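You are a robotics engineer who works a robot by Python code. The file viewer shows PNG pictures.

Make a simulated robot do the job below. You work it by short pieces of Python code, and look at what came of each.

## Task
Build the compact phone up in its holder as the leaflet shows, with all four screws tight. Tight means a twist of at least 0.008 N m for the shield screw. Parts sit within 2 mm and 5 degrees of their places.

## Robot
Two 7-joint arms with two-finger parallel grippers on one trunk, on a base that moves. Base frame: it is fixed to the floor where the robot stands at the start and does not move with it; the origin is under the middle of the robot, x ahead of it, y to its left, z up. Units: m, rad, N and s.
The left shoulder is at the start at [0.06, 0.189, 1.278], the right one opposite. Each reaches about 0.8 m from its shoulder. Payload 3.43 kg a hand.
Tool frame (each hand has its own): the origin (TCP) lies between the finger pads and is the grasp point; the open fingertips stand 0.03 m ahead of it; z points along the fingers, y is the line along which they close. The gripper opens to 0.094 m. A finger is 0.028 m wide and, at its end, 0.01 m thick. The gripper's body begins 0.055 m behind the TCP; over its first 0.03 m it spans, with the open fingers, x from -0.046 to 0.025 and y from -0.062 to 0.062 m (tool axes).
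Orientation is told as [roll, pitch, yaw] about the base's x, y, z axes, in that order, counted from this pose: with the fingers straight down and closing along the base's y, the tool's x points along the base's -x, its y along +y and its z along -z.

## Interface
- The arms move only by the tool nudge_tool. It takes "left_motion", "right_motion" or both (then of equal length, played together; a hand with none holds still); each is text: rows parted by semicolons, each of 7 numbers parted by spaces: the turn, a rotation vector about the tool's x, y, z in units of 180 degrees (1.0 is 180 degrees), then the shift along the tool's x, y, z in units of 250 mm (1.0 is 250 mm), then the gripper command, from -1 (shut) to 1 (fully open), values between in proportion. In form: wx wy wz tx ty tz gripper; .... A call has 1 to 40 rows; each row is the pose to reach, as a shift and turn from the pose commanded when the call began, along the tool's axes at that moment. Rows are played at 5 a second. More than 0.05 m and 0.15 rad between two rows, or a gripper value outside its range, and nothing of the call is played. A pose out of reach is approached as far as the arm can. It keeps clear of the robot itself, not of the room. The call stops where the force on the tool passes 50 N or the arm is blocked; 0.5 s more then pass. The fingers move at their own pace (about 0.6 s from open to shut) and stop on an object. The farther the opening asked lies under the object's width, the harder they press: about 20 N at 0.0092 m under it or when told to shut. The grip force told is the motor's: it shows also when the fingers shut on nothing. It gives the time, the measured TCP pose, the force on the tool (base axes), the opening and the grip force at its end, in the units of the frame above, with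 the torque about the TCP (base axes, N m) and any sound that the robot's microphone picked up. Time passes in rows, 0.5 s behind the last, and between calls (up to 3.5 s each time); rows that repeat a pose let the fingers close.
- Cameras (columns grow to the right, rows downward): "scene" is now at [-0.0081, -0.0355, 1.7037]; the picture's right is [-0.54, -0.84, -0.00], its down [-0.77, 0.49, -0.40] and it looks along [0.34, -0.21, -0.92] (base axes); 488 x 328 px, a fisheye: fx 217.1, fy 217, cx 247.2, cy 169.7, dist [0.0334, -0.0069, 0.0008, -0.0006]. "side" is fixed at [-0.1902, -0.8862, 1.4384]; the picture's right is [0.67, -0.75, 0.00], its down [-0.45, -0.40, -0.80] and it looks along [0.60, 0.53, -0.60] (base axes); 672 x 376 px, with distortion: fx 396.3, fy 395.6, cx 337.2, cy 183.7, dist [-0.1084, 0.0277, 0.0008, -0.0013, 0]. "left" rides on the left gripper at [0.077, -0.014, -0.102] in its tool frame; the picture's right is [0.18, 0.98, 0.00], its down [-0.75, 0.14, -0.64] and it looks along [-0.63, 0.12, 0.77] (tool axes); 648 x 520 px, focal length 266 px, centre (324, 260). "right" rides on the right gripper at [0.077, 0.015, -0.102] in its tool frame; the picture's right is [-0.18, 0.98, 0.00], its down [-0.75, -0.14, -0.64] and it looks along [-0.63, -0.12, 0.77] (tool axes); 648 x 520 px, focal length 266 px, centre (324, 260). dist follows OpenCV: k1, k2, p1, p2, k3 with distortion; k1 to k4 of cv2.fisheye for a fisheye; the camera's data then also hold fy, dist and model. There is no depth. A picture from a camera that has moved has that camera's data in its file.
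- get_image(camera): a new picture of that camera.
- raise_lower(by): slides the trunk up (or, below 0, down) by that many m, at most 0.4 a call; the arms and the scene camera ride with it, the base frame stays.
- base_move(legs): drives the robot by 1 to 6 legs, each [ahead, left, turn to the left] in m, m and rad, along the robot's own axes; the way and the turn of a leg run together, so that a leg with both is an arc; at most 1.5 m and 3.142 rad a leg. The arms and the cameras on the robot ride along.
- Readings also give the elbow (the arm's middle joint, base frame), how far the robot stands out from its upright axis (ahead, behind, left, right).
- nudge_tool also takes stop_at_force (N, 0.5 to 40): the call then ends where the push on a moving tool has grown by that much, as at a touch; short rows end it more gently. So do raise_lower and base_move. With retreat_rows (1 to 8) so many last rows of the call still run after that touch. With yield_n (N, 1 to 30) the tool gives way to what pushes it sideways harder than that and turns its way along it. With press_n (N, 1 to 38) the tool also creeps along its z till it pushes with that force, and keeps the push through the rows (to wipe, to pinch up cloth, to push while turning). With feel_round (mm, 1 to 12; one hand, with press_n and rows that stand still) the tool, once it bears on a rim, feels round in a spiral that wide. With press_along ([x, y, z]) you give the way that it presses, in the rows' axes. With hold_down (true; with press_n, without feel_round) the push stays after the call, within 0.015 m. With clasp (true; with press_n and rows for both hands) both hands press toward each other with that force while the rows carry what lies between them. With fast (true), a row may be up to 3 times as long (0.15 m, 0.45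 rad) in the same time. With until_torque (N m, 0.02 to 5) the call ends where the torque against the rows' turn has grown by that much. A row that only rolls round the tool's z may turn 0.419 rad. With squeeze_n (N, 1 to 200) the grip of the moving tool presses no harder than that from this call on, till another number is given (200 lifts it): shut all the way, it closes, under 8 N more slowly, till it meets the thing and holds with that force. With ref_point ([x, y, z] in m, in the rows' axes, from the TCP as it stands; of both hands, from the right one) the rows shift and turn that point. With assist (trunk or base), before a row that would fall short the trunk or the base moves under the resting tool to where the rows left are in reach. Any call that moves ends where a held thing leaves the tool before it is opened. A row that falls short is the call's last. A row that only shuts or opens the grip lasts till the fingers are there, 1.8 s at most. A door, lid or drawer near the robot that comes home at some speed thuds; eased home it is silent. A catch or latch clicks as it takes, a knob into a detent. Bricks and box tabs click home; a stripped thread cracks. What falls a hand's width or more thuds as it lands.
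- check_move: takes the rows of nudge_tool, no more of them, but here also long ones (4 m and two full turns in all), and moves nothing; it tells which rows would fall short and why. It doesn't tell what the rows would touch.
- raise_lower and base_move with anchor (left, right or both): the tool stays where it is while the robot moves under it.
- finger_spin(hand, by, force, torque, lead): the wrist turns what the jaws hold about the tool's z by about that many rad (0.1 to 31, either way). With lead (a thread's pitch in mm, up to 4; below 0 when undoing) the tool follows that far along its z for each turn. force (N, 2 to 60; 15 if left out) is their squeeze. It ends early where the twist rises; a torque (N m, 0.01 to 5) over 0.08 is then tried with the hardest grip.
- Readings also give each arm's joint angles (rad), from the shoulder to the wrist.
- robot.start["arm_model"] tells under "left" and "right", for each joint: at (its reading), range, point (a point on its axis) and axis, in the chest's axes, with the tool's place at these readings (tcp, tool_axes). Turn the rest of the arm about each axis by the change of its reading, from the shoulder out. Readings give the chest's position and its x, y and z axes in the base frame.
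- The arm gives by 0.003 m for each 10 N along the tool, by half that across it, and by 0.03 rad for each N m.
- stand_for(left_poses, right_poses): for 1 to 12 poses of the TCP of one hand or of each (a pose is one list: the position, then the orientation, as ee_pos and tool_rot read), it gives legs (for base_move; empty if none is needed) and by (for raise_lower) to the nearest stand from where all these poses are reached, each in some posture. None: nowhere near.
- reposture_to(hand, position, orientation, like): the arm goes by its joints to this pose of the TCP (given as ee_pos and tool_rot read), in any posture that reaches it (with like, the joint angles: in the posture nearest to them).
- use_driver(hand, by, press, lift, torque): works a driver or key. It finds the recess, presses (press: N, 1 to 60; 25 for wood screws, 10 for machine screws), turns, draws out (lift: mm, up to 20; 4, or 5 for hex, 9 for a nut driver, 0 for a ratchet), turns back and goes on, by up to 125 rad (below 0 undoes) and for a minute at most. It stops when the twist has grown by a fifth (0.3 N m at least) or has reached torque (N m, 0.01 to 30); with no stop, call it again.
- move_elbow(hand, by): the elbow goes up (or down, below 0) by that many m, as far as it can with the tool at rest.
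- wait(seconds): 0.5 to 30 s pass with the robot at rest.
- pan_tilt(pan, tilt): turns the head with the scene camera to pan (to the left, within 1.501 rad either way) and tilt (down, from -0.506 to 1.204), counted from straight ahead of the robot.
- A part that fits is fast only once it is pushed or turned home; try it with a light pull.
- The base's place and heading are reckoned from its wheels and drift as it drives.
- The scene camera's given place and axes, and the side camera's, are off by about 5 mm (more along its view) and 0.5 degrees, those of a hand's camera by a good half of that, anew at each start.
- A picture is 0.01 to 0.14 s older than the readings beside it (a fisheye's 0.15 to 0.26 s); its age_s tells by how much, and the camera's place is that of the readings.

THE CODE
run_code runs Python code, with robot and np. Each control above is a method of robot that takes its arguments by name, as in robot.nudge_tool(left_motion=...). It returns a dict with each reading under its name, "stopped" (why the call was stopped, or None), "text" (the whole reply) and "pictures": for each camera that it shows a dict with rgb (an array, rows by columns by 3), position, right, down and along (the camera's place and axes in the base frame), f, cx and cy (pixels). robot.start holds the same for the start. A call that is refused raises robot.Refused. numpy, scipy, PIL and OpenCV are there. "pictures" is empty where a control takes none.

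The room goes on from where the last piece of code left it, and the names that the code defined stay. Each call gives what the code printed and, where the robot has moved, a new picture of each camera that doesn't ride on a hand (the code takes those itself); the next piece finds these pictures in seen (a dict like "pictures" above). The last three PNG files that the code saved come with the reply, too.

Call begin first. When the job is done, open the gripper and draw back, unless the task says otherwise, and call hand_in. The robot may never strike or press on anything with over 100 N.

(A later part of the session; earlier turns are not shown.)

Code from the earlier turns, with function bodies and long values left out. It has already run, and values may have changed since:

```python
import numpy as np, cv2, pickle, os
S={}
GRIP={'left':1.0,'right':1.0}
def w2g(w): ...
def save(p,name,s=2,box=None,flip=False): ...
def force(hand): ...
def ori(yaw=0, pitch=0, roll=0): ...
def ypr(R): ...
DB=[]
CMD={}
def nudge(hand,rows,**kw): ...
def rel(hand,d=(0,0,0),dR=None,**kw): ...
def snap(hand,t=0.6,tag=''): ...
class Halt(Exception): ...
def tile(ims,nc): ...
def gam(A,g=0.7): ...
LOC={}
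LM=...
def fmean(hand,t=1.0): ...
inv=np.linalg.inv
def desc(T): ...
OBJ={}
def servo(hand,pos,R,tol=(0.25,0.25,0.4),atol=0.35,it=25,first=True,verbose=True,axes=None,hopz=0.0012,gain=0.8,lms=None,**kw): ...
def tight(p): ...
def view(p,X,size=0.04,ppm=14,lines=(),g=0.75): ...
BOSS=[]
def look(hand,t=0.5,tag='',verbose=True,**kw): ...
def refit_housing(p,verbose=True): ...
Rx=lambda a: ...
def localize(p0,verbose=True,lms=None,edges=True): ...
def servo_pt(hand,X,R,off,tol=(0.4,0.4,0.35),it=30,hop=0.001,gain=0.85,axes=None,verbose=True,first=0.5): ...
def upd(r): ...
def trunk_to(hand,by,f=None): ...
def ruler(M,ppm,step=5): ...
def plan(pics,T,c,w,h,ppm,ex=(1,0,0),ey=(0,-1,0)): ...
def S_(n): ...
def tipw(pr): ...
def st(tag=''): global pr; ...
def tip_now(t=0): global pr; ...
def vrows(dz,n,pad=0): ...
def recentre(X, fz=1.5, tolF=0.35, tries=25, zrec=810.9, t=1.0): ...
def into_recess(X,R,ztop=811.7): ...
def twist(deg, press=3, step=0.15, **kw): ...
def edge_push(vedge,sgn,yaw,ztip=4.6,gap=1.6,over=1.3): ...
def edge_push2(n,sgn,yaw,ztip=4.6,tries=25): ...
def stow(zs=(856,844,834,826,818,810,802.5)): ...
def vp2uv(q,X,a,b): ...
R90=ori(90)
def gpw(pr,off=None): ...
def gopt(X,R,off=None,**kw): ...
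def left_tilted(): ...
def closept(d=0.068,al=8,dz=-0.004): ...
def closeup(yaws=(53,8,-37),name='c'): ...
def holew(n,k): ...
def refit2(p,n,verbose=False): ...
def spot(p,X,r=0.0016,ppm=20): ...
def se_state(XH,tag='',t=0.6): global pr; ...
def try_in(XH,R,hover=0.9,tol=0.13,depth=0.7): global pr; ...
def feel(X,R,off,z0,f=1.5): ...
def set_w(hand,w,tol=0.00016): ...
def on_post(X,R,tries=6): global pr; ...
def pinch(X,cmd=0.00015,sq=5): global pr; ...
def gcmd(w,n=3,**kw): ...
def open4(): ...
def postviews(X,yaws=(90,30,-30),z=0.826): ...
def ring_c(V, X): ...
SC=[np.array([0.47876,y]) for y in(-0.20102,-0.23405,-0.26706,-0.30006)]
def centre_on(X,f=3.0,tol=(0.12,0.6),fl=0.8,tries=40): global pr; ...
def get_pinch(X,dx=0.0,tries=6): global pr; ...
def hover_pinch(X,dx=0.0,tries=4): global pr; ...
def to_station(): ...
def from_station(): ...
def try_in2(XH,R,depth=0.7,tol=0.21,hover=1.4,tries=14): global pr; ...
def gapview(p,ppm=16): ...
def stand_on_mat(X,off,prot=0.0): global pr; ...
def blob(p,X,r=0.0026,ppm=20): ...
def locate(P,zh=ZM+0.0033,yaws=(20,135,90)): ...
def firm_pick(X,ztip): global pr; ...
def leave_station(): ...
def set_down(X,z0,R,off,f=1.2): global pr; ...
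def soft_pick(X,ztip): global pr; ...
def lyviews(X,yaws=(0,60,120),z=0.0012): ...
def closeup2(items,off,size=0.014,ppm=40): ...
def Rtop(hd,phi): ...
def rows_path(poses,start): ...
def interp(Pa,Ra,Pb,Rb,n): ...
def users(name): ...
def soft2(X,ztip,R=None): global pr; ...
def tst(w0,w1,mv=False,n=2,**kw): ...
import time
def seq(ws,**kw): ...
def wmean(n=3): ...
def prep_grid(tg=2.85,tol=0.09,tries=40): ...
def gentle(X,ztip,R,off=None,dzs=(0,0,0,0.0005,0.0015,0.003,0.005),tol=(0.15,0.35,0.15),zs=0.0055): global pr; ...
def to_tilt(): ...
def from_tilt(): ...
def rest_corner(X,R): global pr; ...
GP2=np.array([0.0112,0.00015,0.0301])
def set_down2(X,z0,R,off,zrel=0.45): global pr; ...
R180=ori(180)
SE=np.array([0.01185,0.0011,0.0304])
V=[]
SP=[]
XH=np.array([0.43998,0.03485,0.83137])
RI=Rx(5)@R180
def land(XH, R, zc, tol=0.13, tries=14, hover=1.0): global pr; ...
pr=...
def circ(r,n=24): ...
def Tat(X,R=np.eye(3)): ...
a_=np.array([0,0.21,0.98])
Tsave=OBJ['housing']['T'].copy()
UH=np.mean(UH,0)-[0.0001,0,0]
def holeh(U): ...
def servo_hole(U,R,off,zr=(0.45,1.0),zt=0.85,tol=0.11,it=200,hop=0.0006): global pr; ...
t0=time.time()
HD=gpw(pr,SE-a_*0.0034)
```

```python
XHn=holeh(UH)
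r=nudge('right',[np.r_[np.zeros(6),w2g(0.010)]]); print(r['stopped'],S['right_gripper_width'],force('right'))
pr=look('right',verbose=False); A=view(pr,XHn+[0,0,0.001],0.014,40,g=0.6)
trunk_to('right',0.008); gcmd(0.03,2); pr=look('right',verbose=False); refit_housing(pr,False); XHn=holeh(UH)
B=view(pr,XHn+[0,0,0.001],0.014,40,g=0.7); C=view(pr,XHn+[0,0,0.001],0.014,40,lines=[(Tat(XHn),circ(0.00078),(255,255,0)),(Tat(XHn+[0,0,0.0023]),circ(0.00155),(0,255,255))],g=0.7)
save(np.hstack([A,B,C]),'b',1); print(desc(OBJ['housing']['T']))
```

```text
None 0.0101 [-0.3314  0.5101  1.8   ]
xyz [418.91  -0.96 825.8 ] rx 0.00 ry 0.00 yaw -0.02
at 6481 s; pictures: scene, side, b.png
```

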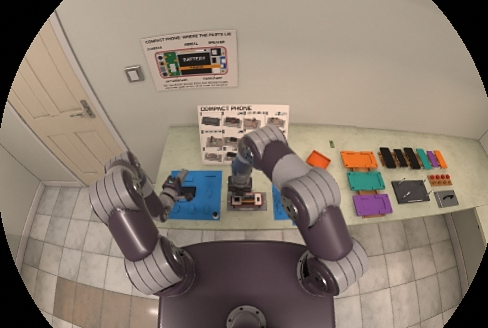

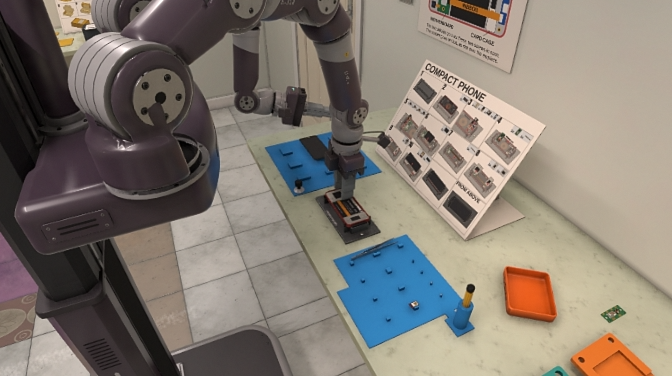

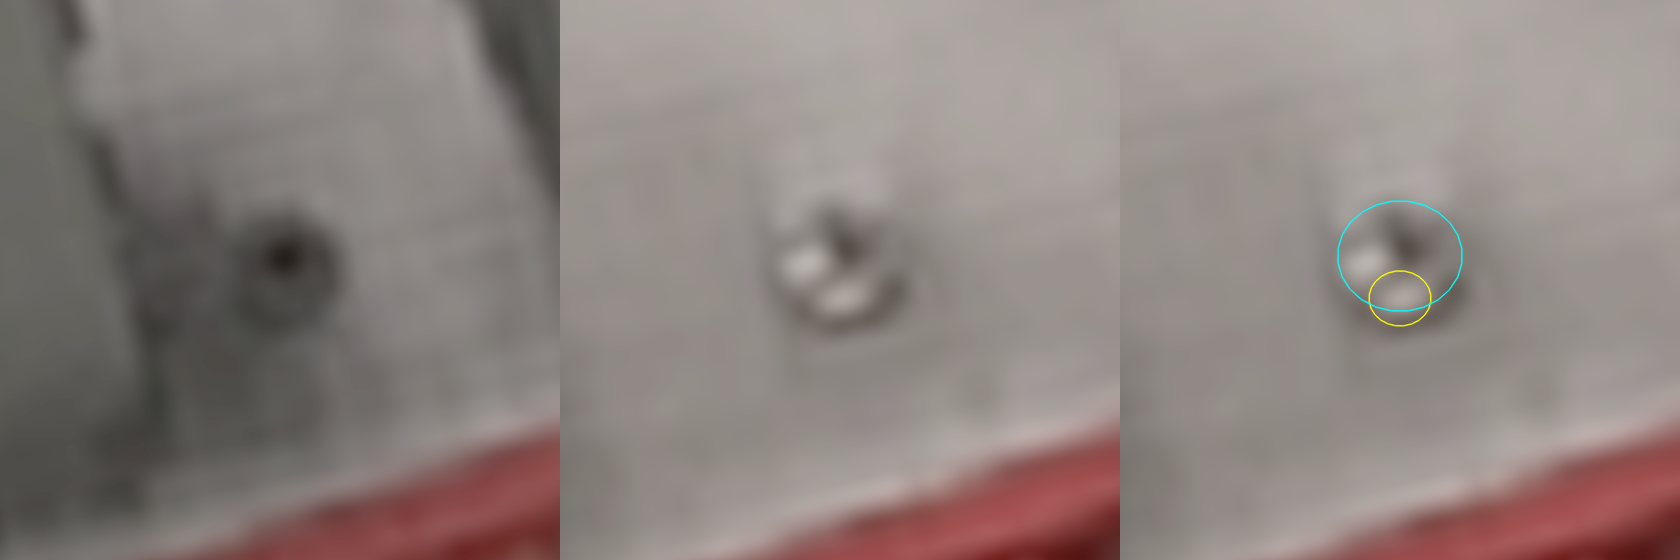

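```python
UL=[UH,np.r_[BOSS[1],5.5]/1e3]
out=[]
for yw,P in((120,(0.425,0.02,0.85)),(0,(0.44,0.035,0.85))):
    rel('right',[0,0,0.01],quiet=True); gopt(P,ori(yw),grip=w2g(0.06),step=0.02,quiet=True); pr=look('right',verbose=False); refit_housing(pr,False)
    for U in UL:
        Xn=holeh(U); out.append(view(pr,Xn+[0,0,0.001],0.012,36,lines=[(Tat(Xn+[0,0,0.0023]),circ(0.00155),(0,255,255))],g=0.7))
save(tile(out,4),'b',1)
```

```text
at 6490 s; pictures: scene, side, b.png
```

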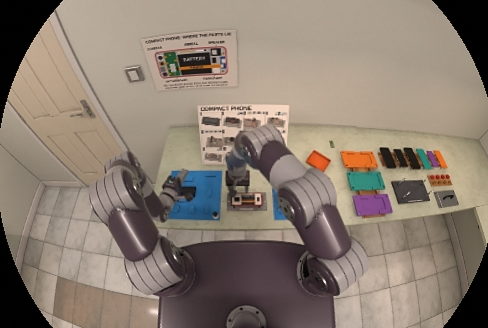

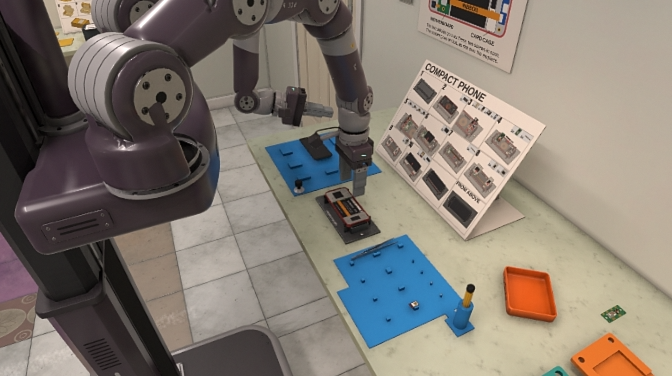

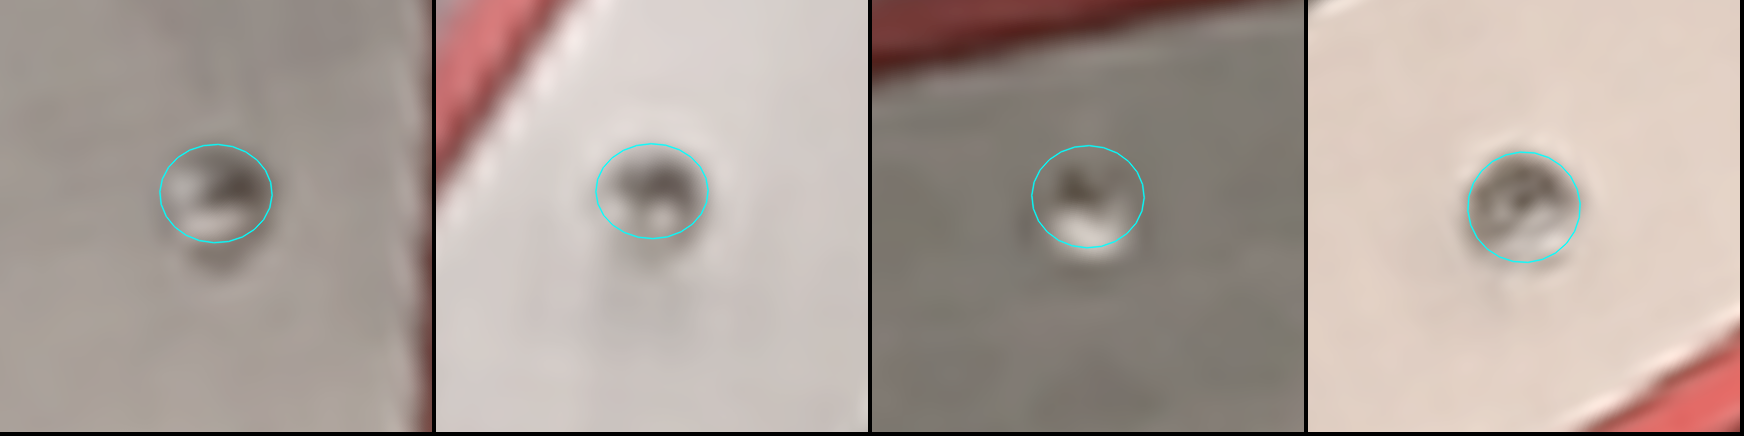

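```python
def post_pinch(X,tries=5):
    global pr
    for k in range(tries):
        gopt(np.r_[X,0.818],R90,step=0.004,quiet=True); seq([0],squeeze_n=200); w=seq([10]); pr=look('right',0,verbose=False)
        pr=servo('right',np.r_[X,0.8135]-R90@GP2,R90,tol=(0.6,0.6,0.6),atol=0.2,verbose=False)
        pr=servo_pt('right',np.r_[X,0.81115],R90,GP2,tol=(0.17,0.6,0.12),it=150,hop=0.0008,first=0)
        e=(gpw(pr,GP2)-np.r_[X,0.81115])*1e3
        if abs(e[2])>0.13: continue
        nudge('right',[np.r_[np.zeros(6),w2g(0.0028)]]); F=fmean('right',0.8); pr=look('right',0,verbose=False); e=(gpw(pr,GP2)-np.r_[X,0.811])*1e3; w=S['right_gripper_width']
        print('  pinch',np.round(e,2),np.round(F,2),'w',w,'gf',S['right_gripper_force'])
        if 0.0025<w<0.0034 and S['right_gripper_force']>1: return True
        seq([10]); pr=look('right',0,verbose=False)
    return False
rel('right',[0,0,0.03],quiet=True); gopt((0.46,-0.20,0.88),R90,step=0.025,quiet=True); pr=look('right',verbose=False)
X3=np.array(SC[2][:2]); V3=postviews(X3,yaws=(30,90))
t0=time.time(); ok=post_pinch(X3); print(ok,time.time()-t0)
save(view(pr,gpw(pr),0.016,36),'b',1)
```

```text
[array([-0.059, -0.014,  0.15 ]), array([-0.017, -0.058,  0.147])]
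  servo_pt it 39 ok err [-0.07  0.36  0.03] F [ 0.1 -0.8 -0.2]
  pinch [-0.09 -0.01 -0.02] [ 0.1  -0.02  0.3 ] w 0.0031 gf 1.5
True 112.57687282562256
at 6534 s; pictures: scene, side, c.png, b.png
```

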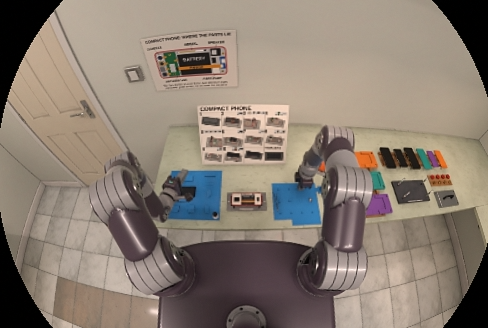

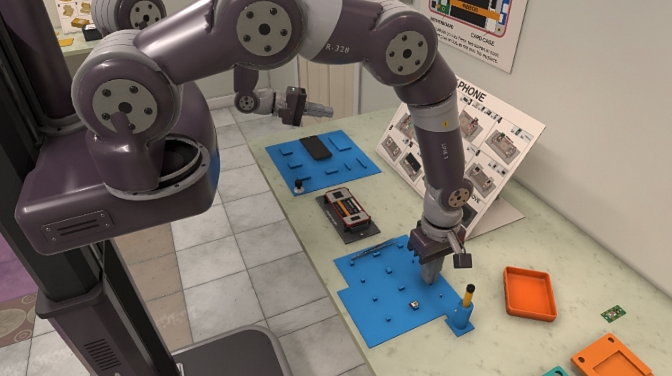

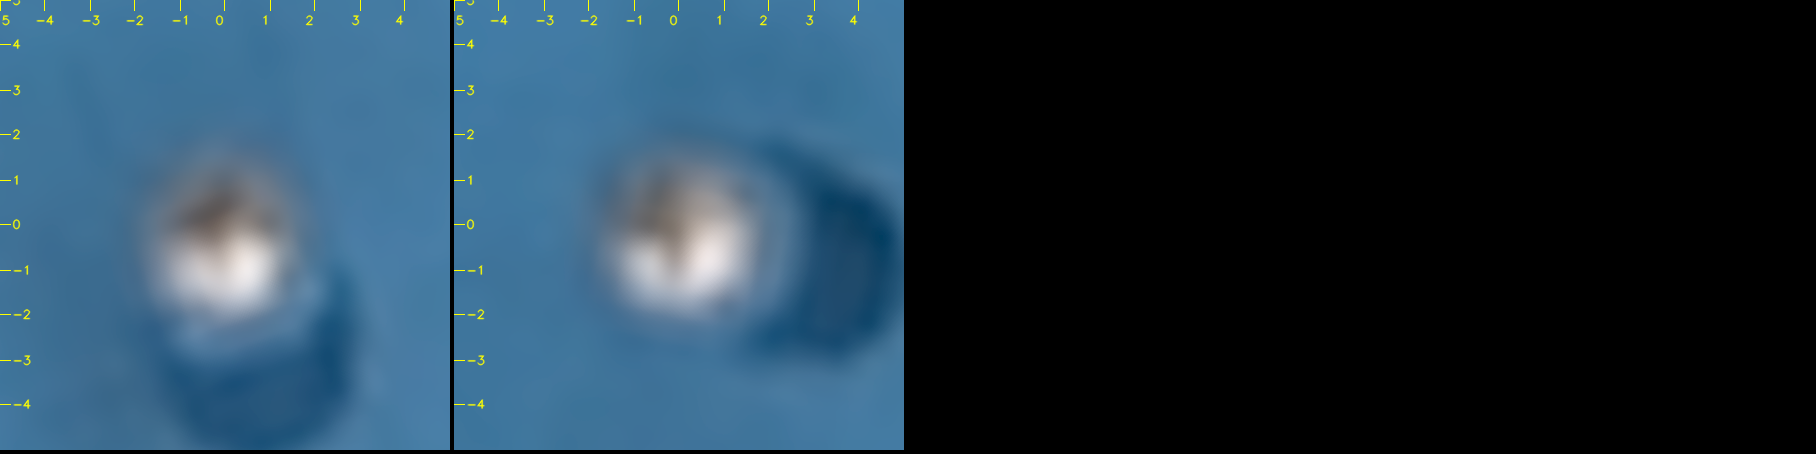

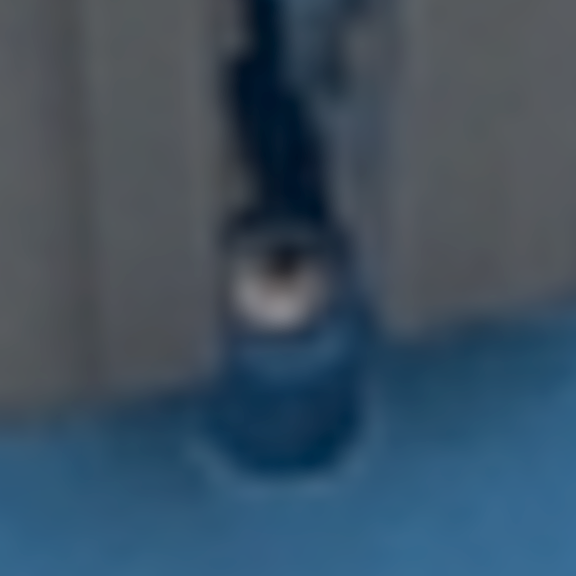

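```python
A=view(pr,gpw(pr),0.016,36)
r=trunk_to('right',0.009); pr=look('right',verbose=False); B=view(pr,gpw(pr),0.016,36); print(r['stopped'],S['right_gripper_width'],S['right_gripper_force'],np.round((gpw(pr,GP2)-np.r_[X3,0.811])*1e3,2))
upd(robot.wait(seconds=10)); pr=look('right',verbose=False); print(S['right_gripper_width'],S['right_gripper_force'])
save(np.hstack([A,B,view(pr,gpw(pr),0.016,36)]),'b',1)
```

```text
None 0.0031 2.4 [-0.23  0.41  9.12]
0.0031 2.1
at 6546 s; pictures: scene, side, b.png
```

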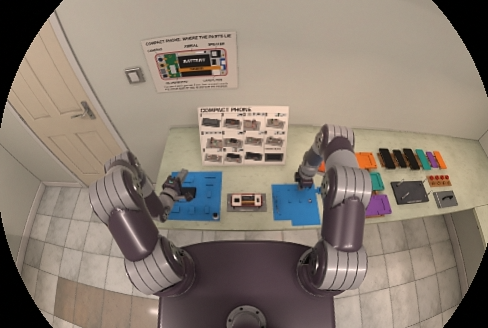

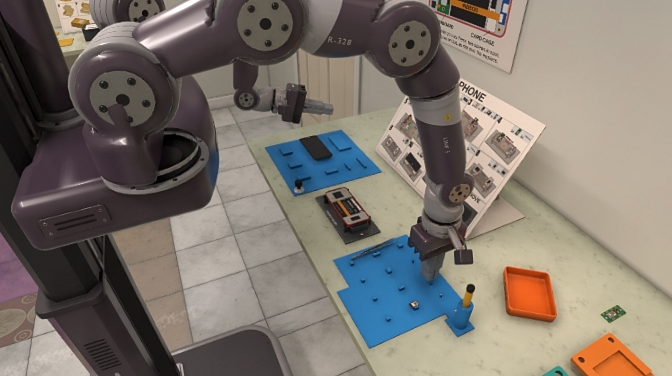

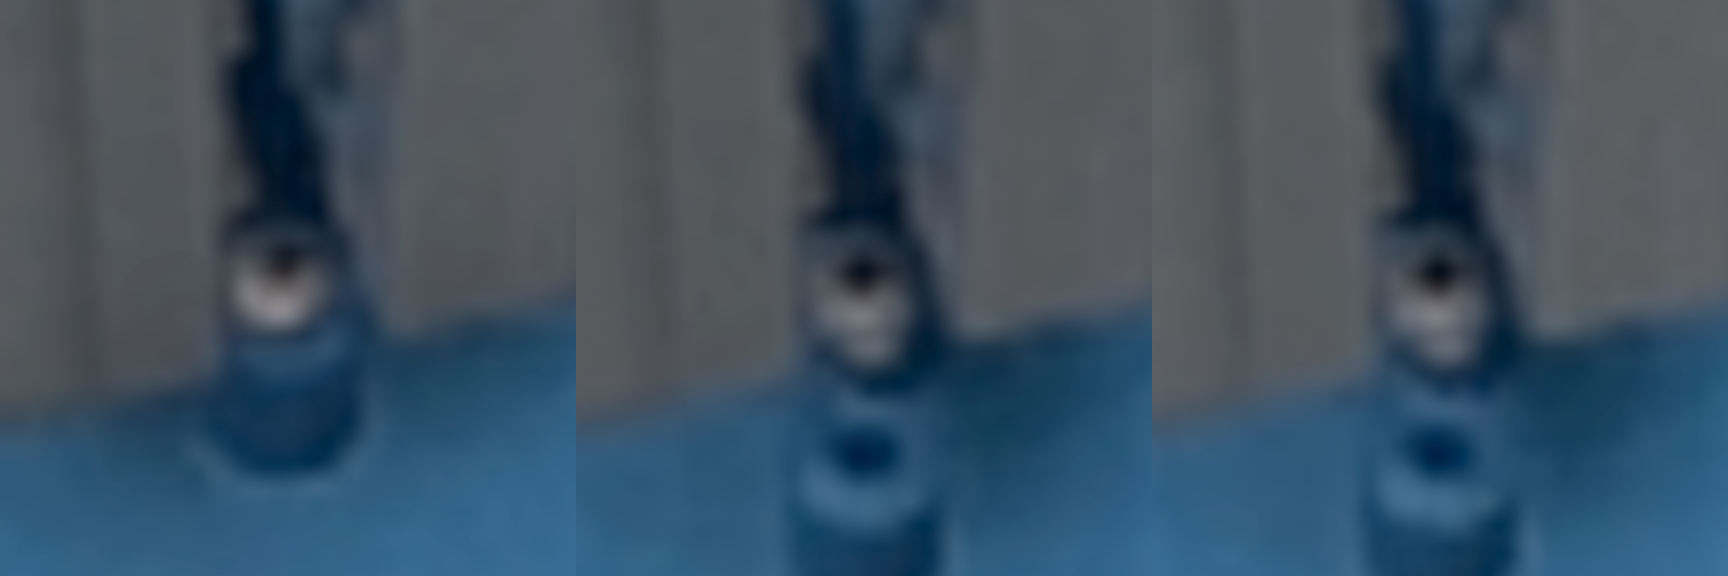

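```python
rel('right',[-0.02,0,0.01],quiet=True,step=0.005); to_station(); CU=closeup(); print(S['right_gripper_width'],S['right_gripper_force'])
```

```text
[array([0.1 , 0.1 , 0.07]), array([0.1 , 0.11, 0.09]), array([0.12, 0.12, 0.06])] [0.1  0.08 0.09]
0.0031 2.0
at 6569 s; pictures: scene, side, c.png
```

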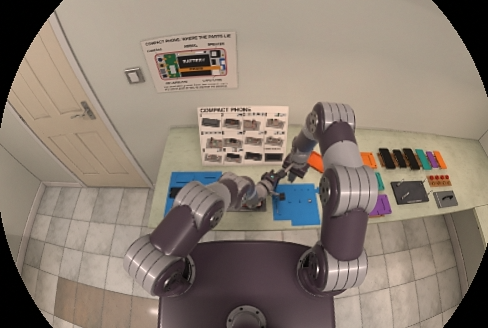

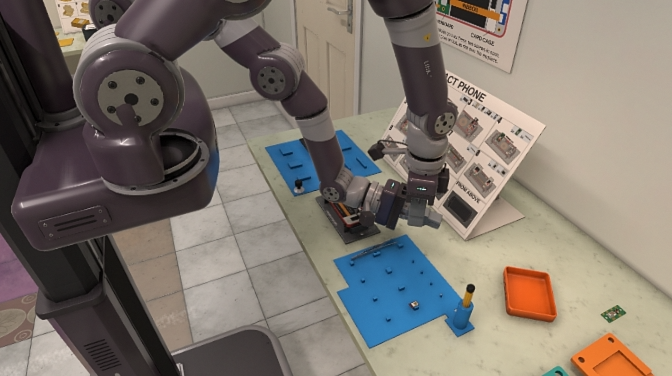

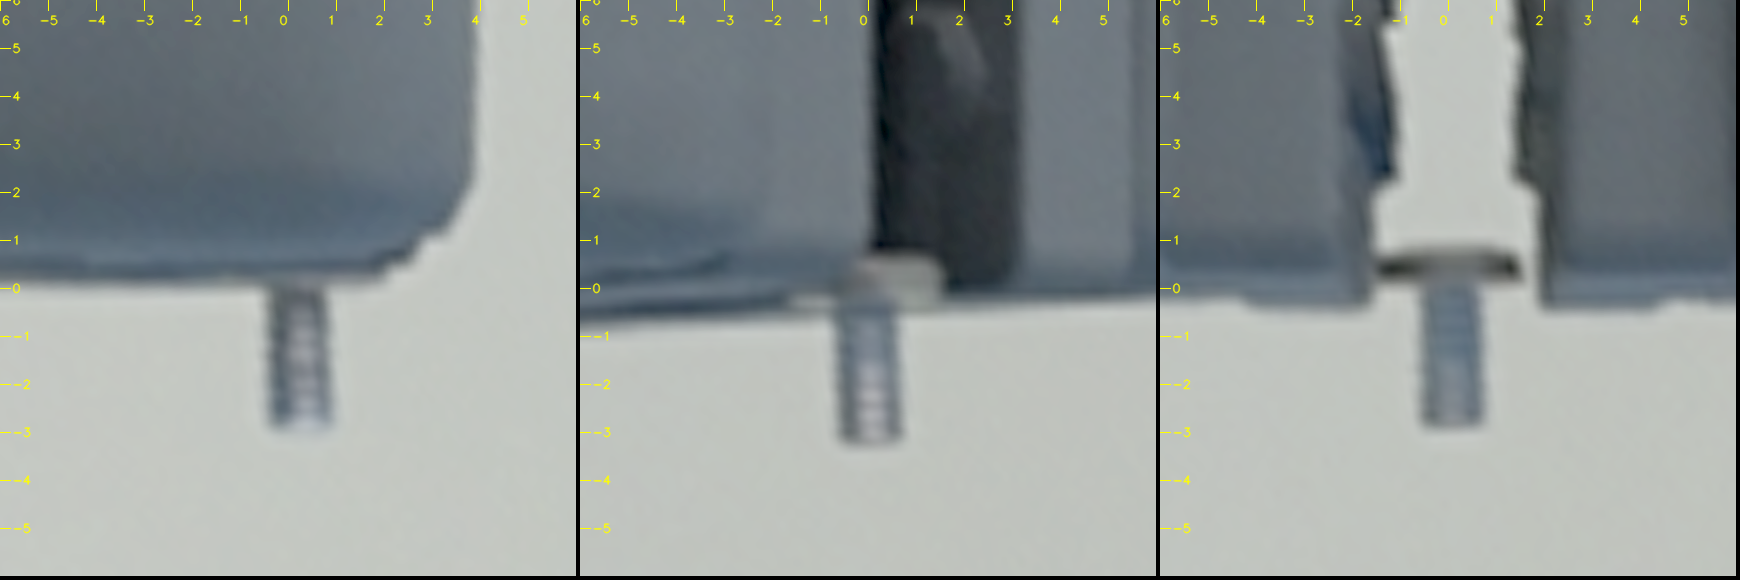

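```python
SE=np.array([0.01122,0.0003,0.0332])
from_station()
gopt((0.435,-0.09,0.89),R90,step=0.02,quiet=True); pr=look('right',verbose=False); refit_housing(pr,False); print(S['right_gripper_width'],S['right_gripper_force'])
US=[np.r_[BOSS[k],5.55]/1e3 for k in(2,3)]; obs=[[],[]]; V=[]
for k,d in((0,[0,0.008,0.008]),(0,[0.004,0.008,0.005]),(0,[-0.004,0.008,0.005]),(1,[0,0.008,0.008]),(1,[0.004,0.008,0.005]),(1,[-0.004,0.008,0.005])):
    gopt(holeh(US[k])+d,R90,off=SE,step=0.008,quiet=True); pr=look('right',verbose=False); q=tight(pr); refit_housing(pr,False); V.append(q)
    s_=spot(q,holeh(US[k]),r=0.0014); u=(inv(OBJ['housing']['T'])@np.r_[s_,1])[:3]; obs[k].append(u); print(k,np.round(u*1e3,2),desc(OBJ['housing']['T']),OBJ['housing']['n'])
save(np.hstack([ruler(gam(plan(V[3*k:3*k+3],np.eye(4),holeh(US[k])*1e3,14,14,40,ex=(0,-1,0),ey=(-1,0,0))),40,1) for k in(0,1)]+[view(pr,gpw(pr),0.014,40)]),'b',1)
```

```text
!! cmd off by [-0.0024  0.0052  0.0021]
  localize: weak fix [0.38 0.16 0.3 ]
0.0031 1.6
0 [ 15.37 -60.43   5.55] xyz [419.02  -0.81 825.8 ] rx 0.00 ry 0.00 yaw 0.03 6
0 [ 15.52 -60.5    5.55] xyz [418.95  -0.77 825.8 ] rx 0.00 ry 0.00 yaw 0.01 6
0 [ 15.44 -60.34   5.55] xyz [419.    -0.84 825.8 ] rx 0.00 ry 0.00 yaw 0.03 3
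  fit_obj: nothing seen
1 [-22.02 -57.13   5.55] xyz [419.    -0.84 825.8 ] rx 0.00 ry 0.00 yaw 0.03 3
1 [-22.18 -56.98   5.55] xyz [419.17  -0.84 825.8 ] rx 0.00 ry 0.00 yaw 0.04 1
1 [-22.08 -57.05   5.55] xyz [419.06  -0.89 825.8 ] rx 0.00 ry 0.00 yaw 0.04 3
at 6590 s; pictures: scene, side, b.png
```

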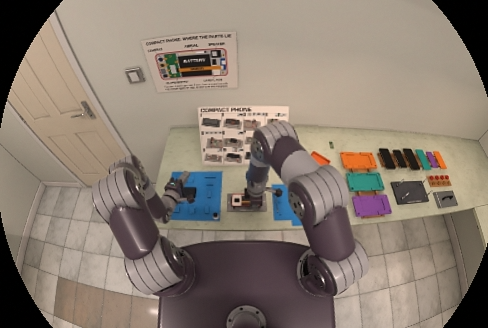

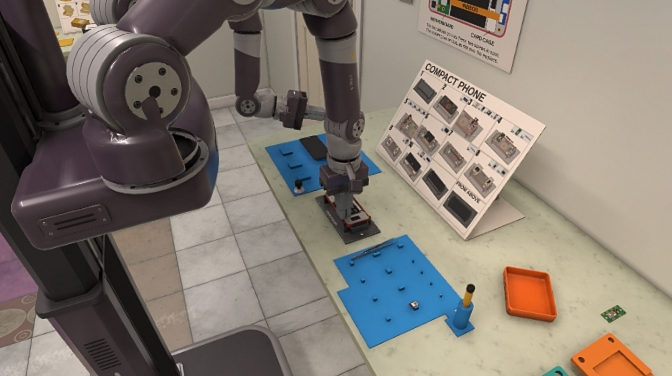

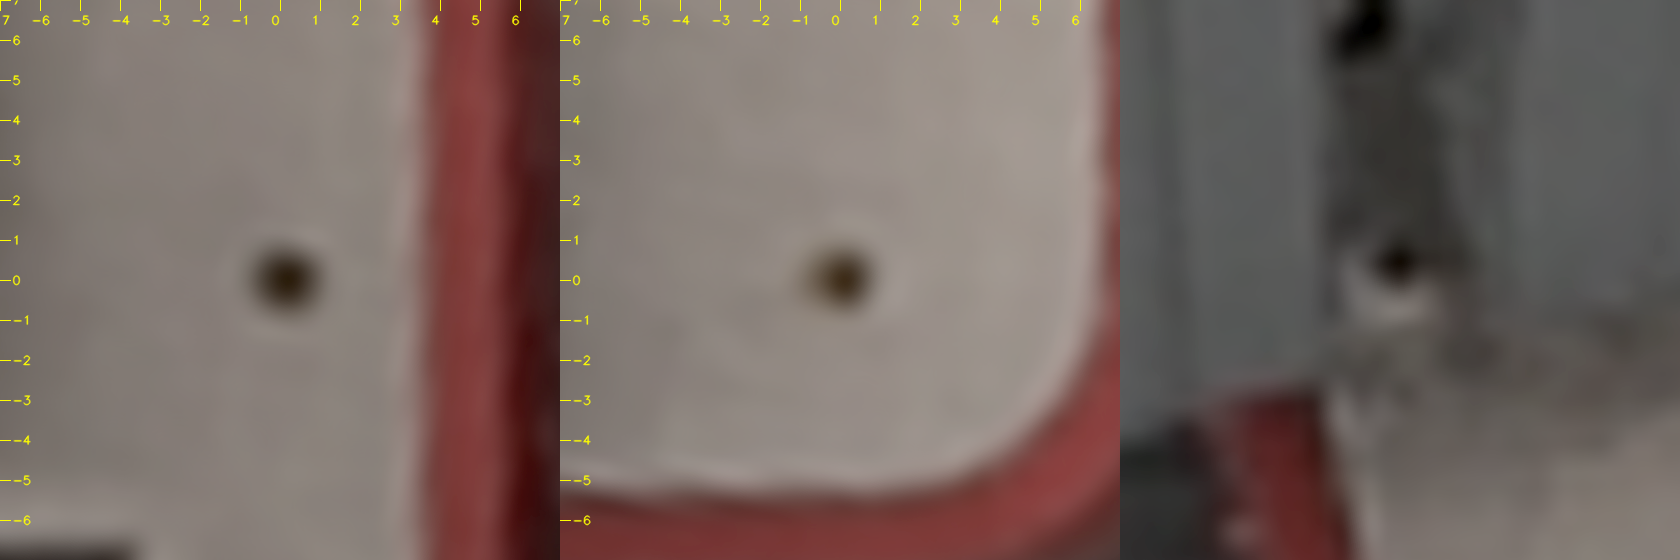

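```python
XS=[np.array([0.43446,-0.06112,0.83135]),np.array([0.39702,-0.05782,0.83135])]
def hover_on(XH,R,off,zr=(0.4,1.5),zt=1.25,tol=0.1,it=250,hop=0.0006):
    global pr
    for k in range(it):
        pr=look('right',0,verbose=False); e=(gpw(pr,off)-XH)*1e3
        if e[2]<0.1: print('  low',k,np.round(e,2))
        if np.hypot(*e[:2])<tol+0.04 and zr[0]<e[2]<zr[1]:
            E=[e]
            for j in range(2): pr=look('right',0,verbose=False); E.append((gpw(pr,off)-XH)*1e3)
            e=np.mean(E,0)
            if np.hypot(*e[:2])<tol: print('  on the hole after',k,np.round(e,2),'w',S['right_gripper_width'],np.round(pr['sd']*1e3,2),ypr(pr['tcpv'][1])); return True
        if not 0.0024<S['right_gripper_width']<0.0036 or S['right_gripper_force']<0.8: raise Halt('grip changed')
        c,Rc=CMD['right']; d=(np.r_[0,0,zt]-e)*np.array([0.6,0.6,0.6])/1e3
        if e[2]>3: d=(np.r_[0,0,2.2]-e)/1e3
        row=lambda v:np.r_[0,0,0,Rc.T@v/0.25,GRIP['right']]
        r=nudge('right',[row(d+[0,0,hop]),row(d)])
        if r['stopped']: raise Halt('stopped')
    print('  not on the hole',np.round(e,2)); return False
def head_views(XH):
    HD=gpw(pr,SE-[0,0,0.0034]); return np.hstack([view(pr,gpw(pr,SE),0.012,48,g=0.55),view(pr,gpw(pr,SE),0.012,48,lines=[(Tat(XH),circ(0.00078),(255,255,0)),(Tat(HD),circ(0.00155),(0,255,255))],g=0.55)])
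t0=time.time(); XH=XS[1]
pr=servo('right',XH+[0,0,0.004]-R90@SE,R90,tol=(0.6,0.6,0.6),atol=0.3,step=0.004); A=head_views(XH)
print(hover_on(XH,R90,SE),time.time()-t0); save(np.vstack([A,head_views(XH)]),'b',1)
```

```text
servo right it 1 ok err mm [-0.28  0.2  -0.32] deg [0.01 0.18 0.13] sd [0.04 0.04 0.05] id 4529 F [ 0.1 -0.6 -0.6]
  low 136 [ 0.21 -0.28 -0.08]
  low 146 [-0.41  0.03 -0.05]
  low 148 [ 0.19 -0.38  0.06]
  on the hole after 163 [ 0.05 -0.05  0.75] w 0.0032 [0.04 0.04 0.05] [90.14  0.01  0.08]
True 645.7450935840607
at 6695 s; pictures: scene, side, b.png
```

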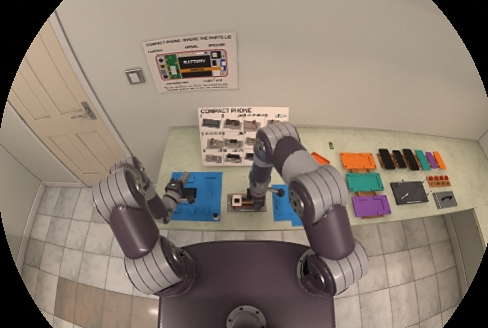

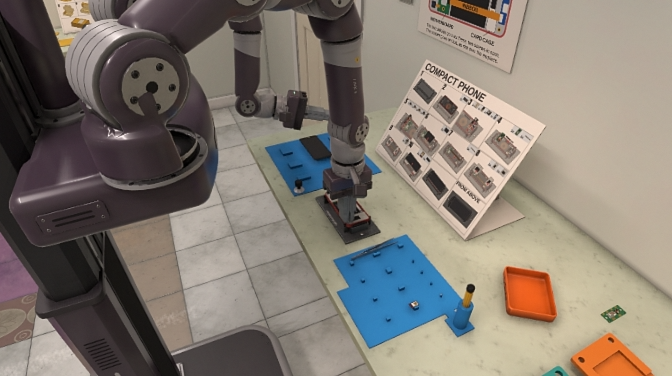

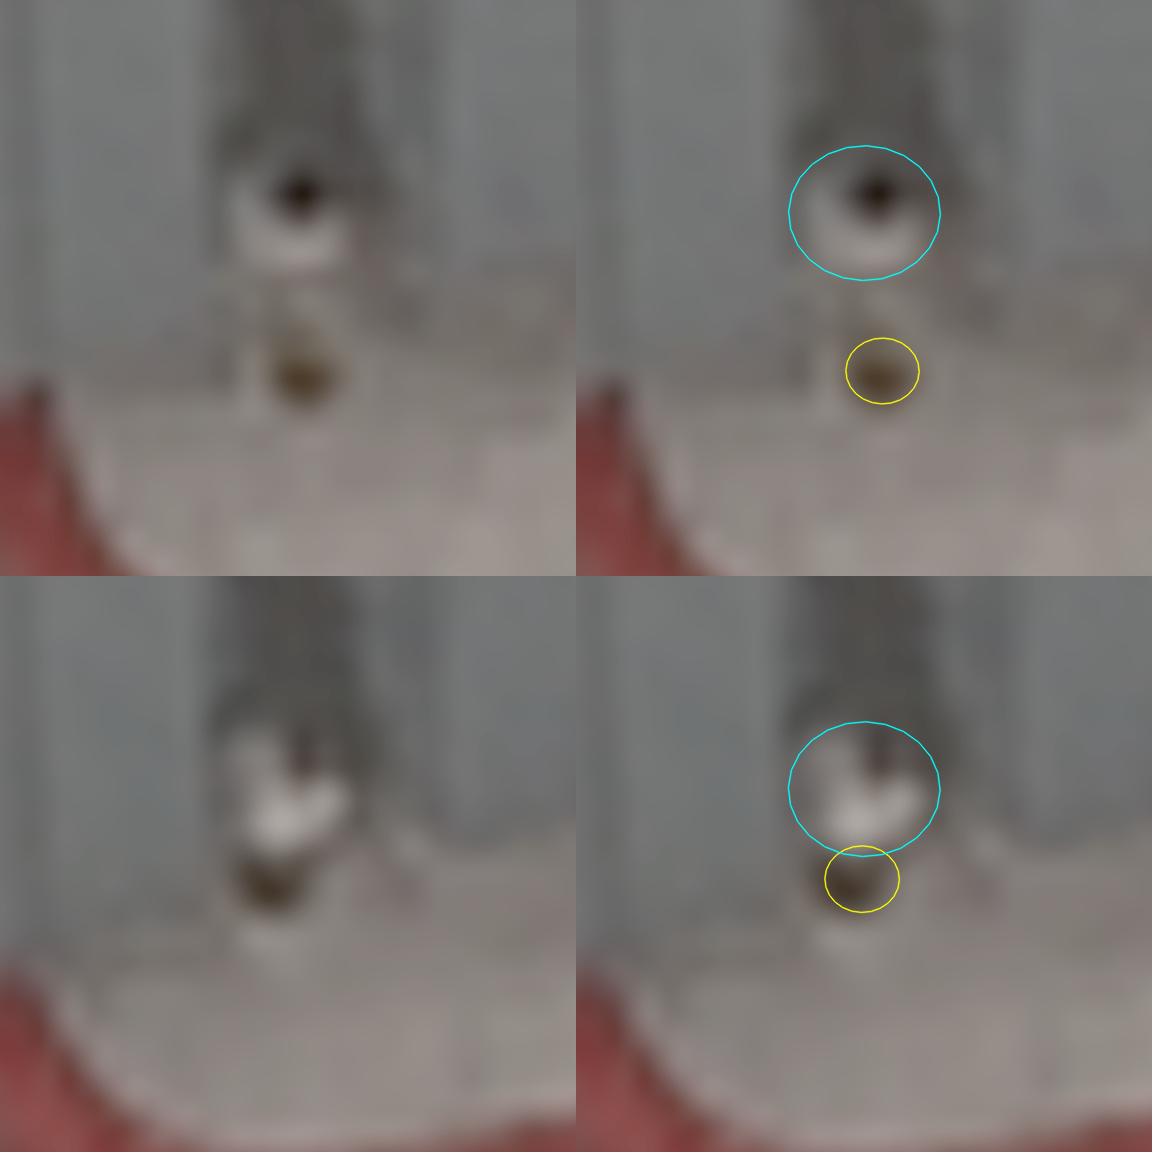

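```python
trunk_to('right',0.003)
t0=time.time(); p_=snap('right',0,''); t1=time.time(); p2=localize(p_,False); t2=time.time(); print('snap',t1-t0,'loc',t2-t1)
pr=look('right',verbose=False); q=tight(pr); s_=spot(q,XH,r=0.0012); print(np.round((s_-XH)*1e3,2),np.round((gpw(pr,SE)-XH)*1e3,2))
t0=time.time(); rel('right',[0,0,0.0005],quiet=True); print('nudge',time.time()-t0)
pr=look('right',verbose=False); save(np.vstack([A,head_views(XH)]),'b',1)
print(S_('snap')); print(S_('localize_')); print(len(LOC))
```

```text
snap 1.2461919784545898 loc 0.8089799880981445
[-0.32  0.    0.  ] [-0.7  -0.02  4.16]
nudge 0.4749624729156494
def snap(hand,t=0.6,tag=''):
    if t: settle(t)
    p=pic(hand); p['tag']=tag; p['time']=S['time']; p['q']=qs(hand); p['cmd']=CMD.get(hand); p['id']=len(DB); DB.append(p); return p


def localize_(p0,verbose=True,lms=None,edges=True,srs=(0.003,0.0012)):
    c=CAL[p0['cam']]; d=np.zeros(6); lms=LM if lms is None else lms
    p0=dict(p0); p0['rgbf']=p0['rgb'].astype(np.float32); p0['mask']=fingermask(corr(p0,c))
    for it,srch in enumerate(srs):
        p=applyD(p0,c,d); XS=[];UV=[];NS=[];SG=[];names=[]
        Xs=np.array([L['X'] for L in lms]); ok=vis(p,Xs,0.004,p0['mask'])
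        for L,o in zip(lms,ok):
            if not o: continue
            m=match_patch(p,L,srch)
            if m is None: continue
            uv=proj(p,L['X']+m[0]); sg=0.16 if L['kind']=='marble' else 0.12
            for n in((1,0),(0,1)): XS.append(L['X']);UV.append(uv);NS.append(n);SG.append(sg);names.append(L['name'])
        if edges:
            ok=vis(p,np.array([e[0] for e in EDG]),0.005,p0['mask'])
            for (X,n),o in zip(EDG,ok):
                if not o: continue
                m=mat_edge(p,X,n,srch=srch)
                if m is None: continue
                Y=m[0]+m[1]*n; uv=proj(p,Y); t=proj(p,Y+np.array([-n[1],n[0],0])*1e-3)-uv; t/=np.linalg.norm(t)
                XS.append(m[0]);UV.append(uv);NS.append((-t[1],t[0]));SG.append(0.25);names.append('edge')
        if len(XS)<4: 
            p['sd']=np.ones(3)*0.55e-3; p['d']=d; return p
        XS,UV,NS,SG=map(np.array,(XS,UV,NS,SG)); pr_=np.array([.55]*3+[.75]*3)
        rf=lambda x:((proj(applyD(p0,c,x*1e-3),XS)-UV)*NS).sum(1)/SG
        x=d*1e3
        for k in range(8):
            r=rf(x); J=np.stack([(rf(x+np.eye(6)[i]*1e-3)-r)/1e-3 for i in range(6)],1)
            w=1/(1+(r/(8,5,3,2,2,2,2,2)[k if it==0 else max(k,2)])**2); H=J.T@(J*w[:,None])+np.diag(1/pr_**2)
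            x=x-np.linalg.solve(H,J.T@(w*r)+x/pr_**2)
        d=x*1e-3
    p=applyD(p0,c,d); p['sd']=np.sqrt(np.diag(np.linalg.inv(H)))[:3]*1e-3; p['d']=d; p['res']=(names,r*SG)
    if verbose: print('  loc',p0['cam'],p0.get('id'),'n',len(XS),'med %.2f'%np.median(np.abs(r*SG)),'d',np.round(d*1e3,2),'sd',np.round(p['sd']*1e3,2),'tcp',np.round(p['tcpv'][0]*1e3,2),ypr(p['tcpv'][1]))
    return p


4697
at 6697 s; pictures: scene, side, b.png
```

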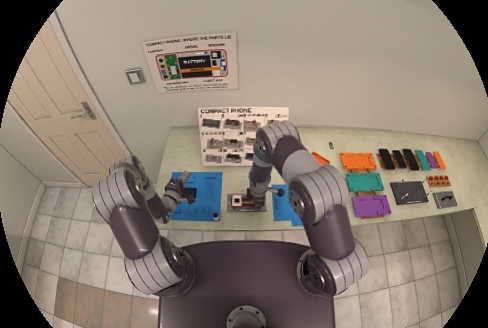

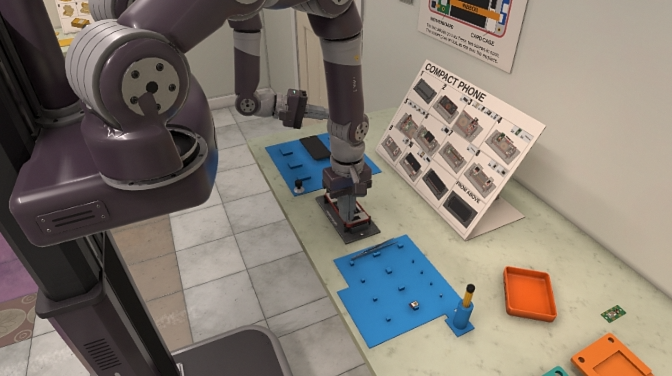

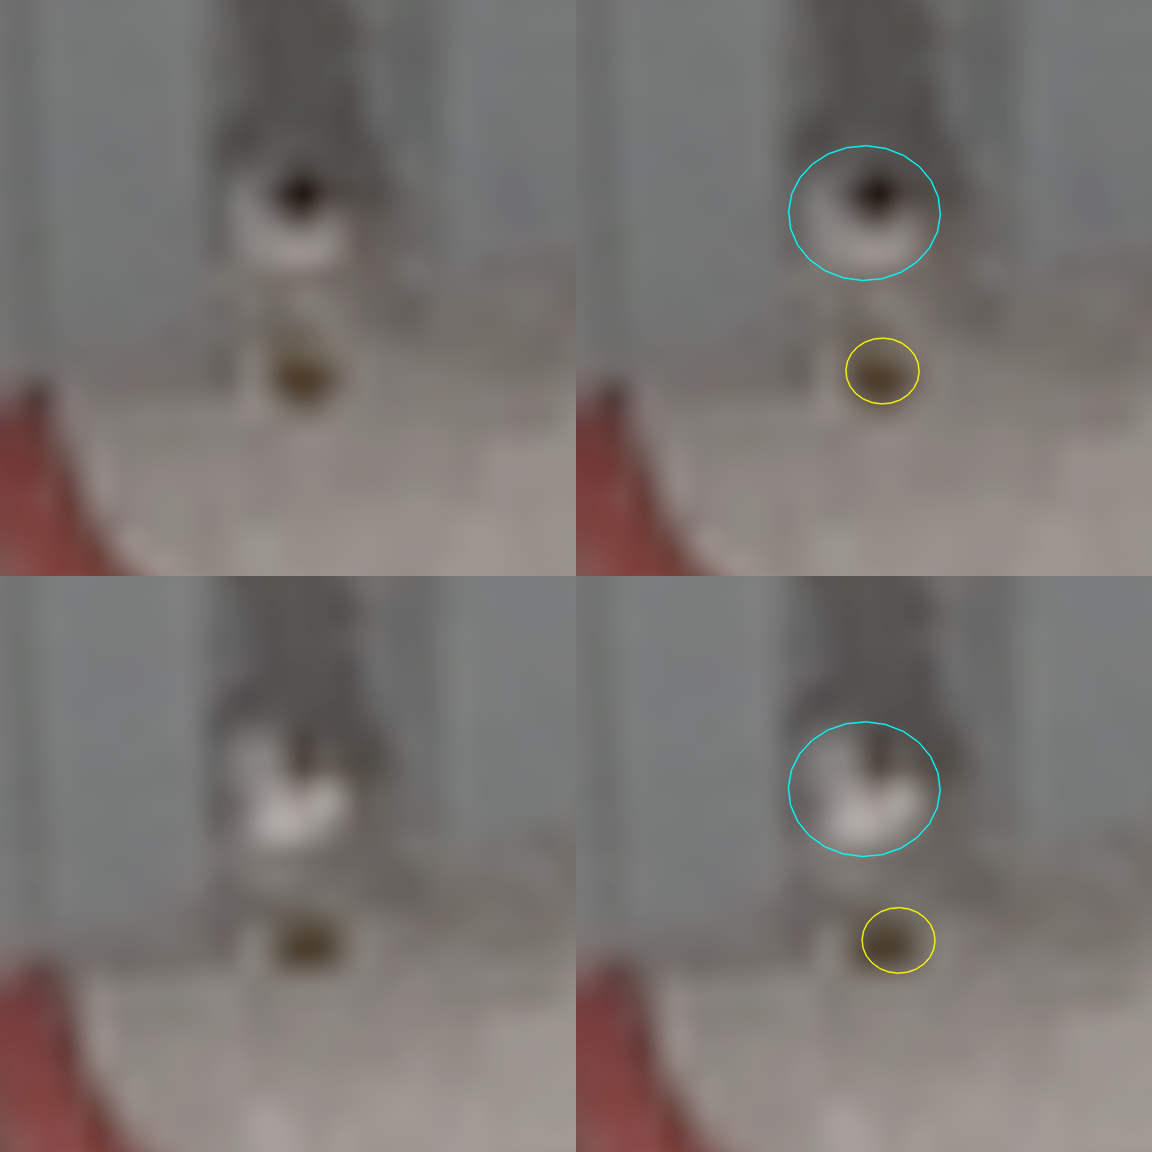

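```python
import resource; print(resource.getrusage(resource.RUSAGE_SELF).ru_maxrss/1e6,'GB'); print({k:(type(v).__name__,getattr(v,'shape',None)) for k,v in LM[0].items()}); print(users('DB'),users('LOC'))
rel('right',[0,0,0.02],quiet=True,step=0.005); pr=look('right',0,verbose=False)
to_station(); CU=closeup(); print(S['right_gripper_width'],S['right_gripper_force'])
```

```text
6.807072 GB
{'X': ('ndarray', (3,)), 'T': ('ndarray', (19, 19)), 'ppm': ('int', None), 'half': ('int', None), 'kind': ('str', None), 'name': ('str', None)}
['snap'] ['look', 'ALL']
[array([0.1 , 0.1 , 0.07]), array([0.1 , 0.1 , 0.09]), array([0.13, 0.13, 0.07])] [0.08 0.08 0.07]
0.0032 1.5
at 6722 s; pictures: scene, side, c.png
```

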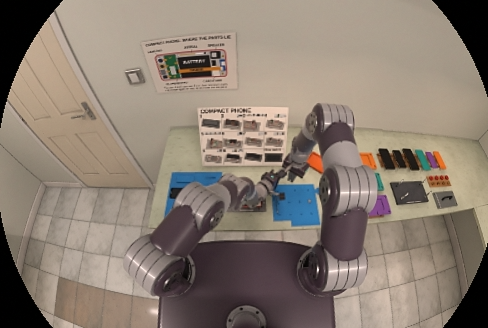

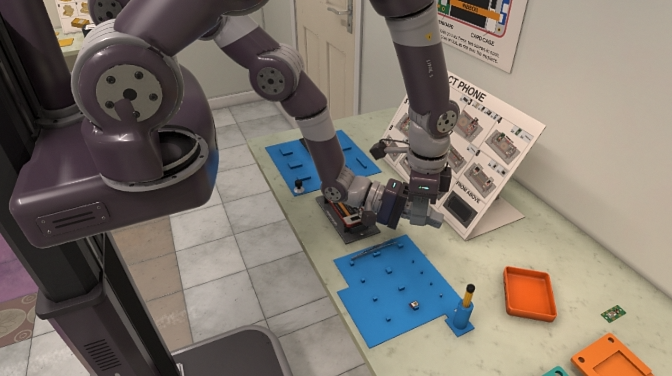

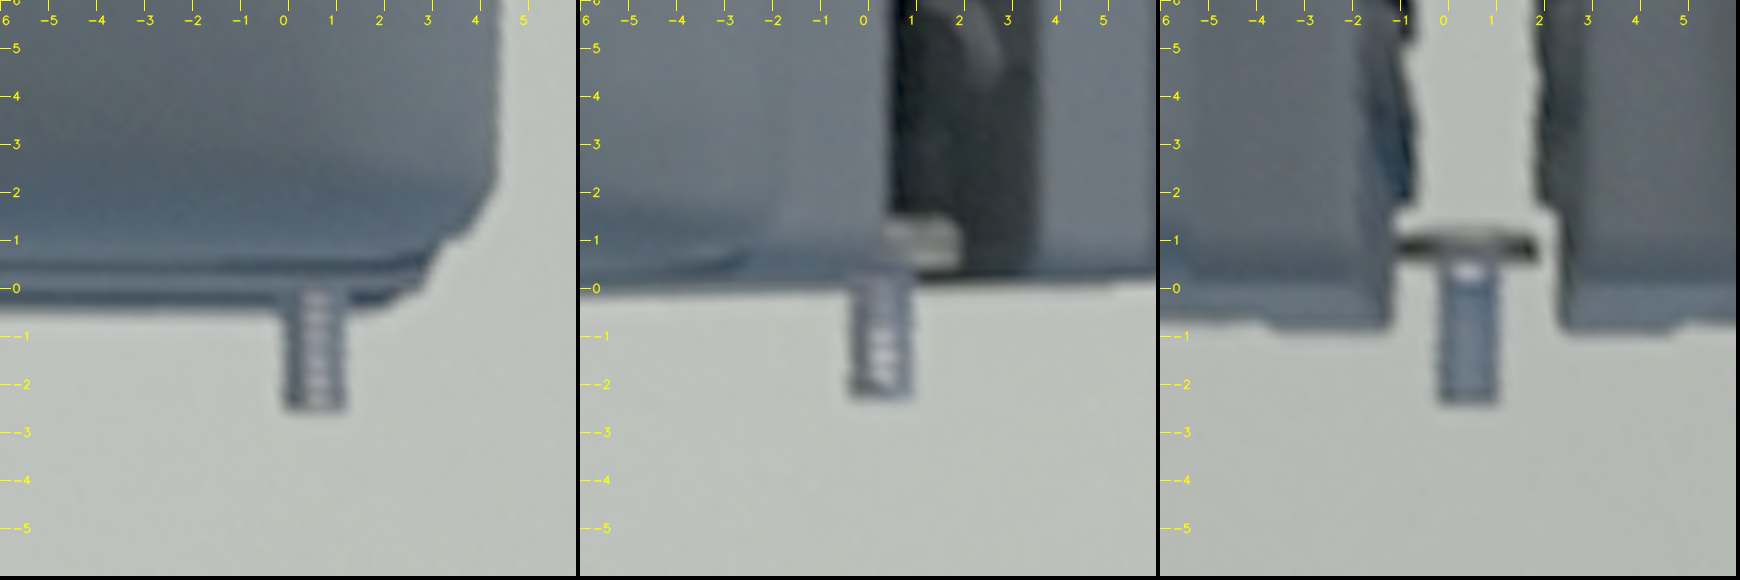

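```python
import gc
def purge():
    for i in range(len(DB)-20):
        if DB[i] is not None and i>1500: DB[i]=None
    for k in list(LOC.keys()):
        if 1500<k<len(DB)-20: del LOC[k]
    gc.collect()
purge()
SE=np.array([0.01105,0.00033,0.03255])
from_station()
gopt((0.40,-0.08,0.88),R90,step=0.02,quiet=True); pr=look('right',verbose=False)
def hole_fix(XH,R,ds=([0,0.008,0.007],[0.003,0.007,0.005],[-0.003,0.007,0.005])):
    global pr
    out=[]
    for d in ds:
        gopt(XH+d,R,off=SE,step=0.006,quiet=True); pr=look('right',verbose=False); q=tight(pr); s_=spot(q,XH,r=0.0014); s_=spot(q,s_,r=0.0013); out.append(s_)
    out=np.array(out); print(np.round(out*1e3,2).tolist()); return out.mean(0)+[0,0.0001,0]
XH=hole_fix(XS[1],R90); print(XH*1e3)
t0=time.time()
pr=servo('right',XH+[0,0,0.004]-R90@SE,R90,tol=(0.6,0.6,0.6),atol=0.3,step=0.004); A=head_views(XH)
print(hover_on(XH,R90,SE,zr=(0.4,1.85),zt=1.65,tol=0.125,it=110),time.time()-t0); save(np.vstack([A,head_views(XH)]),'b',1)
```

```text
localize: weak fix [0.44 0.16 0.35]
[[396.79, -57.89, 831.35], [396.73, -57.95, 831.35], [396.7, -57.93, 831.35]]
[396.7385 -57.8235 831.35  ]
  servo right it 2 ok err mm [ 0.19  0.23 -0.36] deg [ 0.17  0.03 -0.  ] sd [0.04 0.04 0.04] id 4721 F [-0.4  0.  -0.8]
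  on the hole after 25 [0.06 0.01 1.19] w 0.0032 [0.04 0.04 0.05] [89.98  0.19 -0.02]
True 109.05963802337646
at 6757 s; pictures: scene, side, b.png
```

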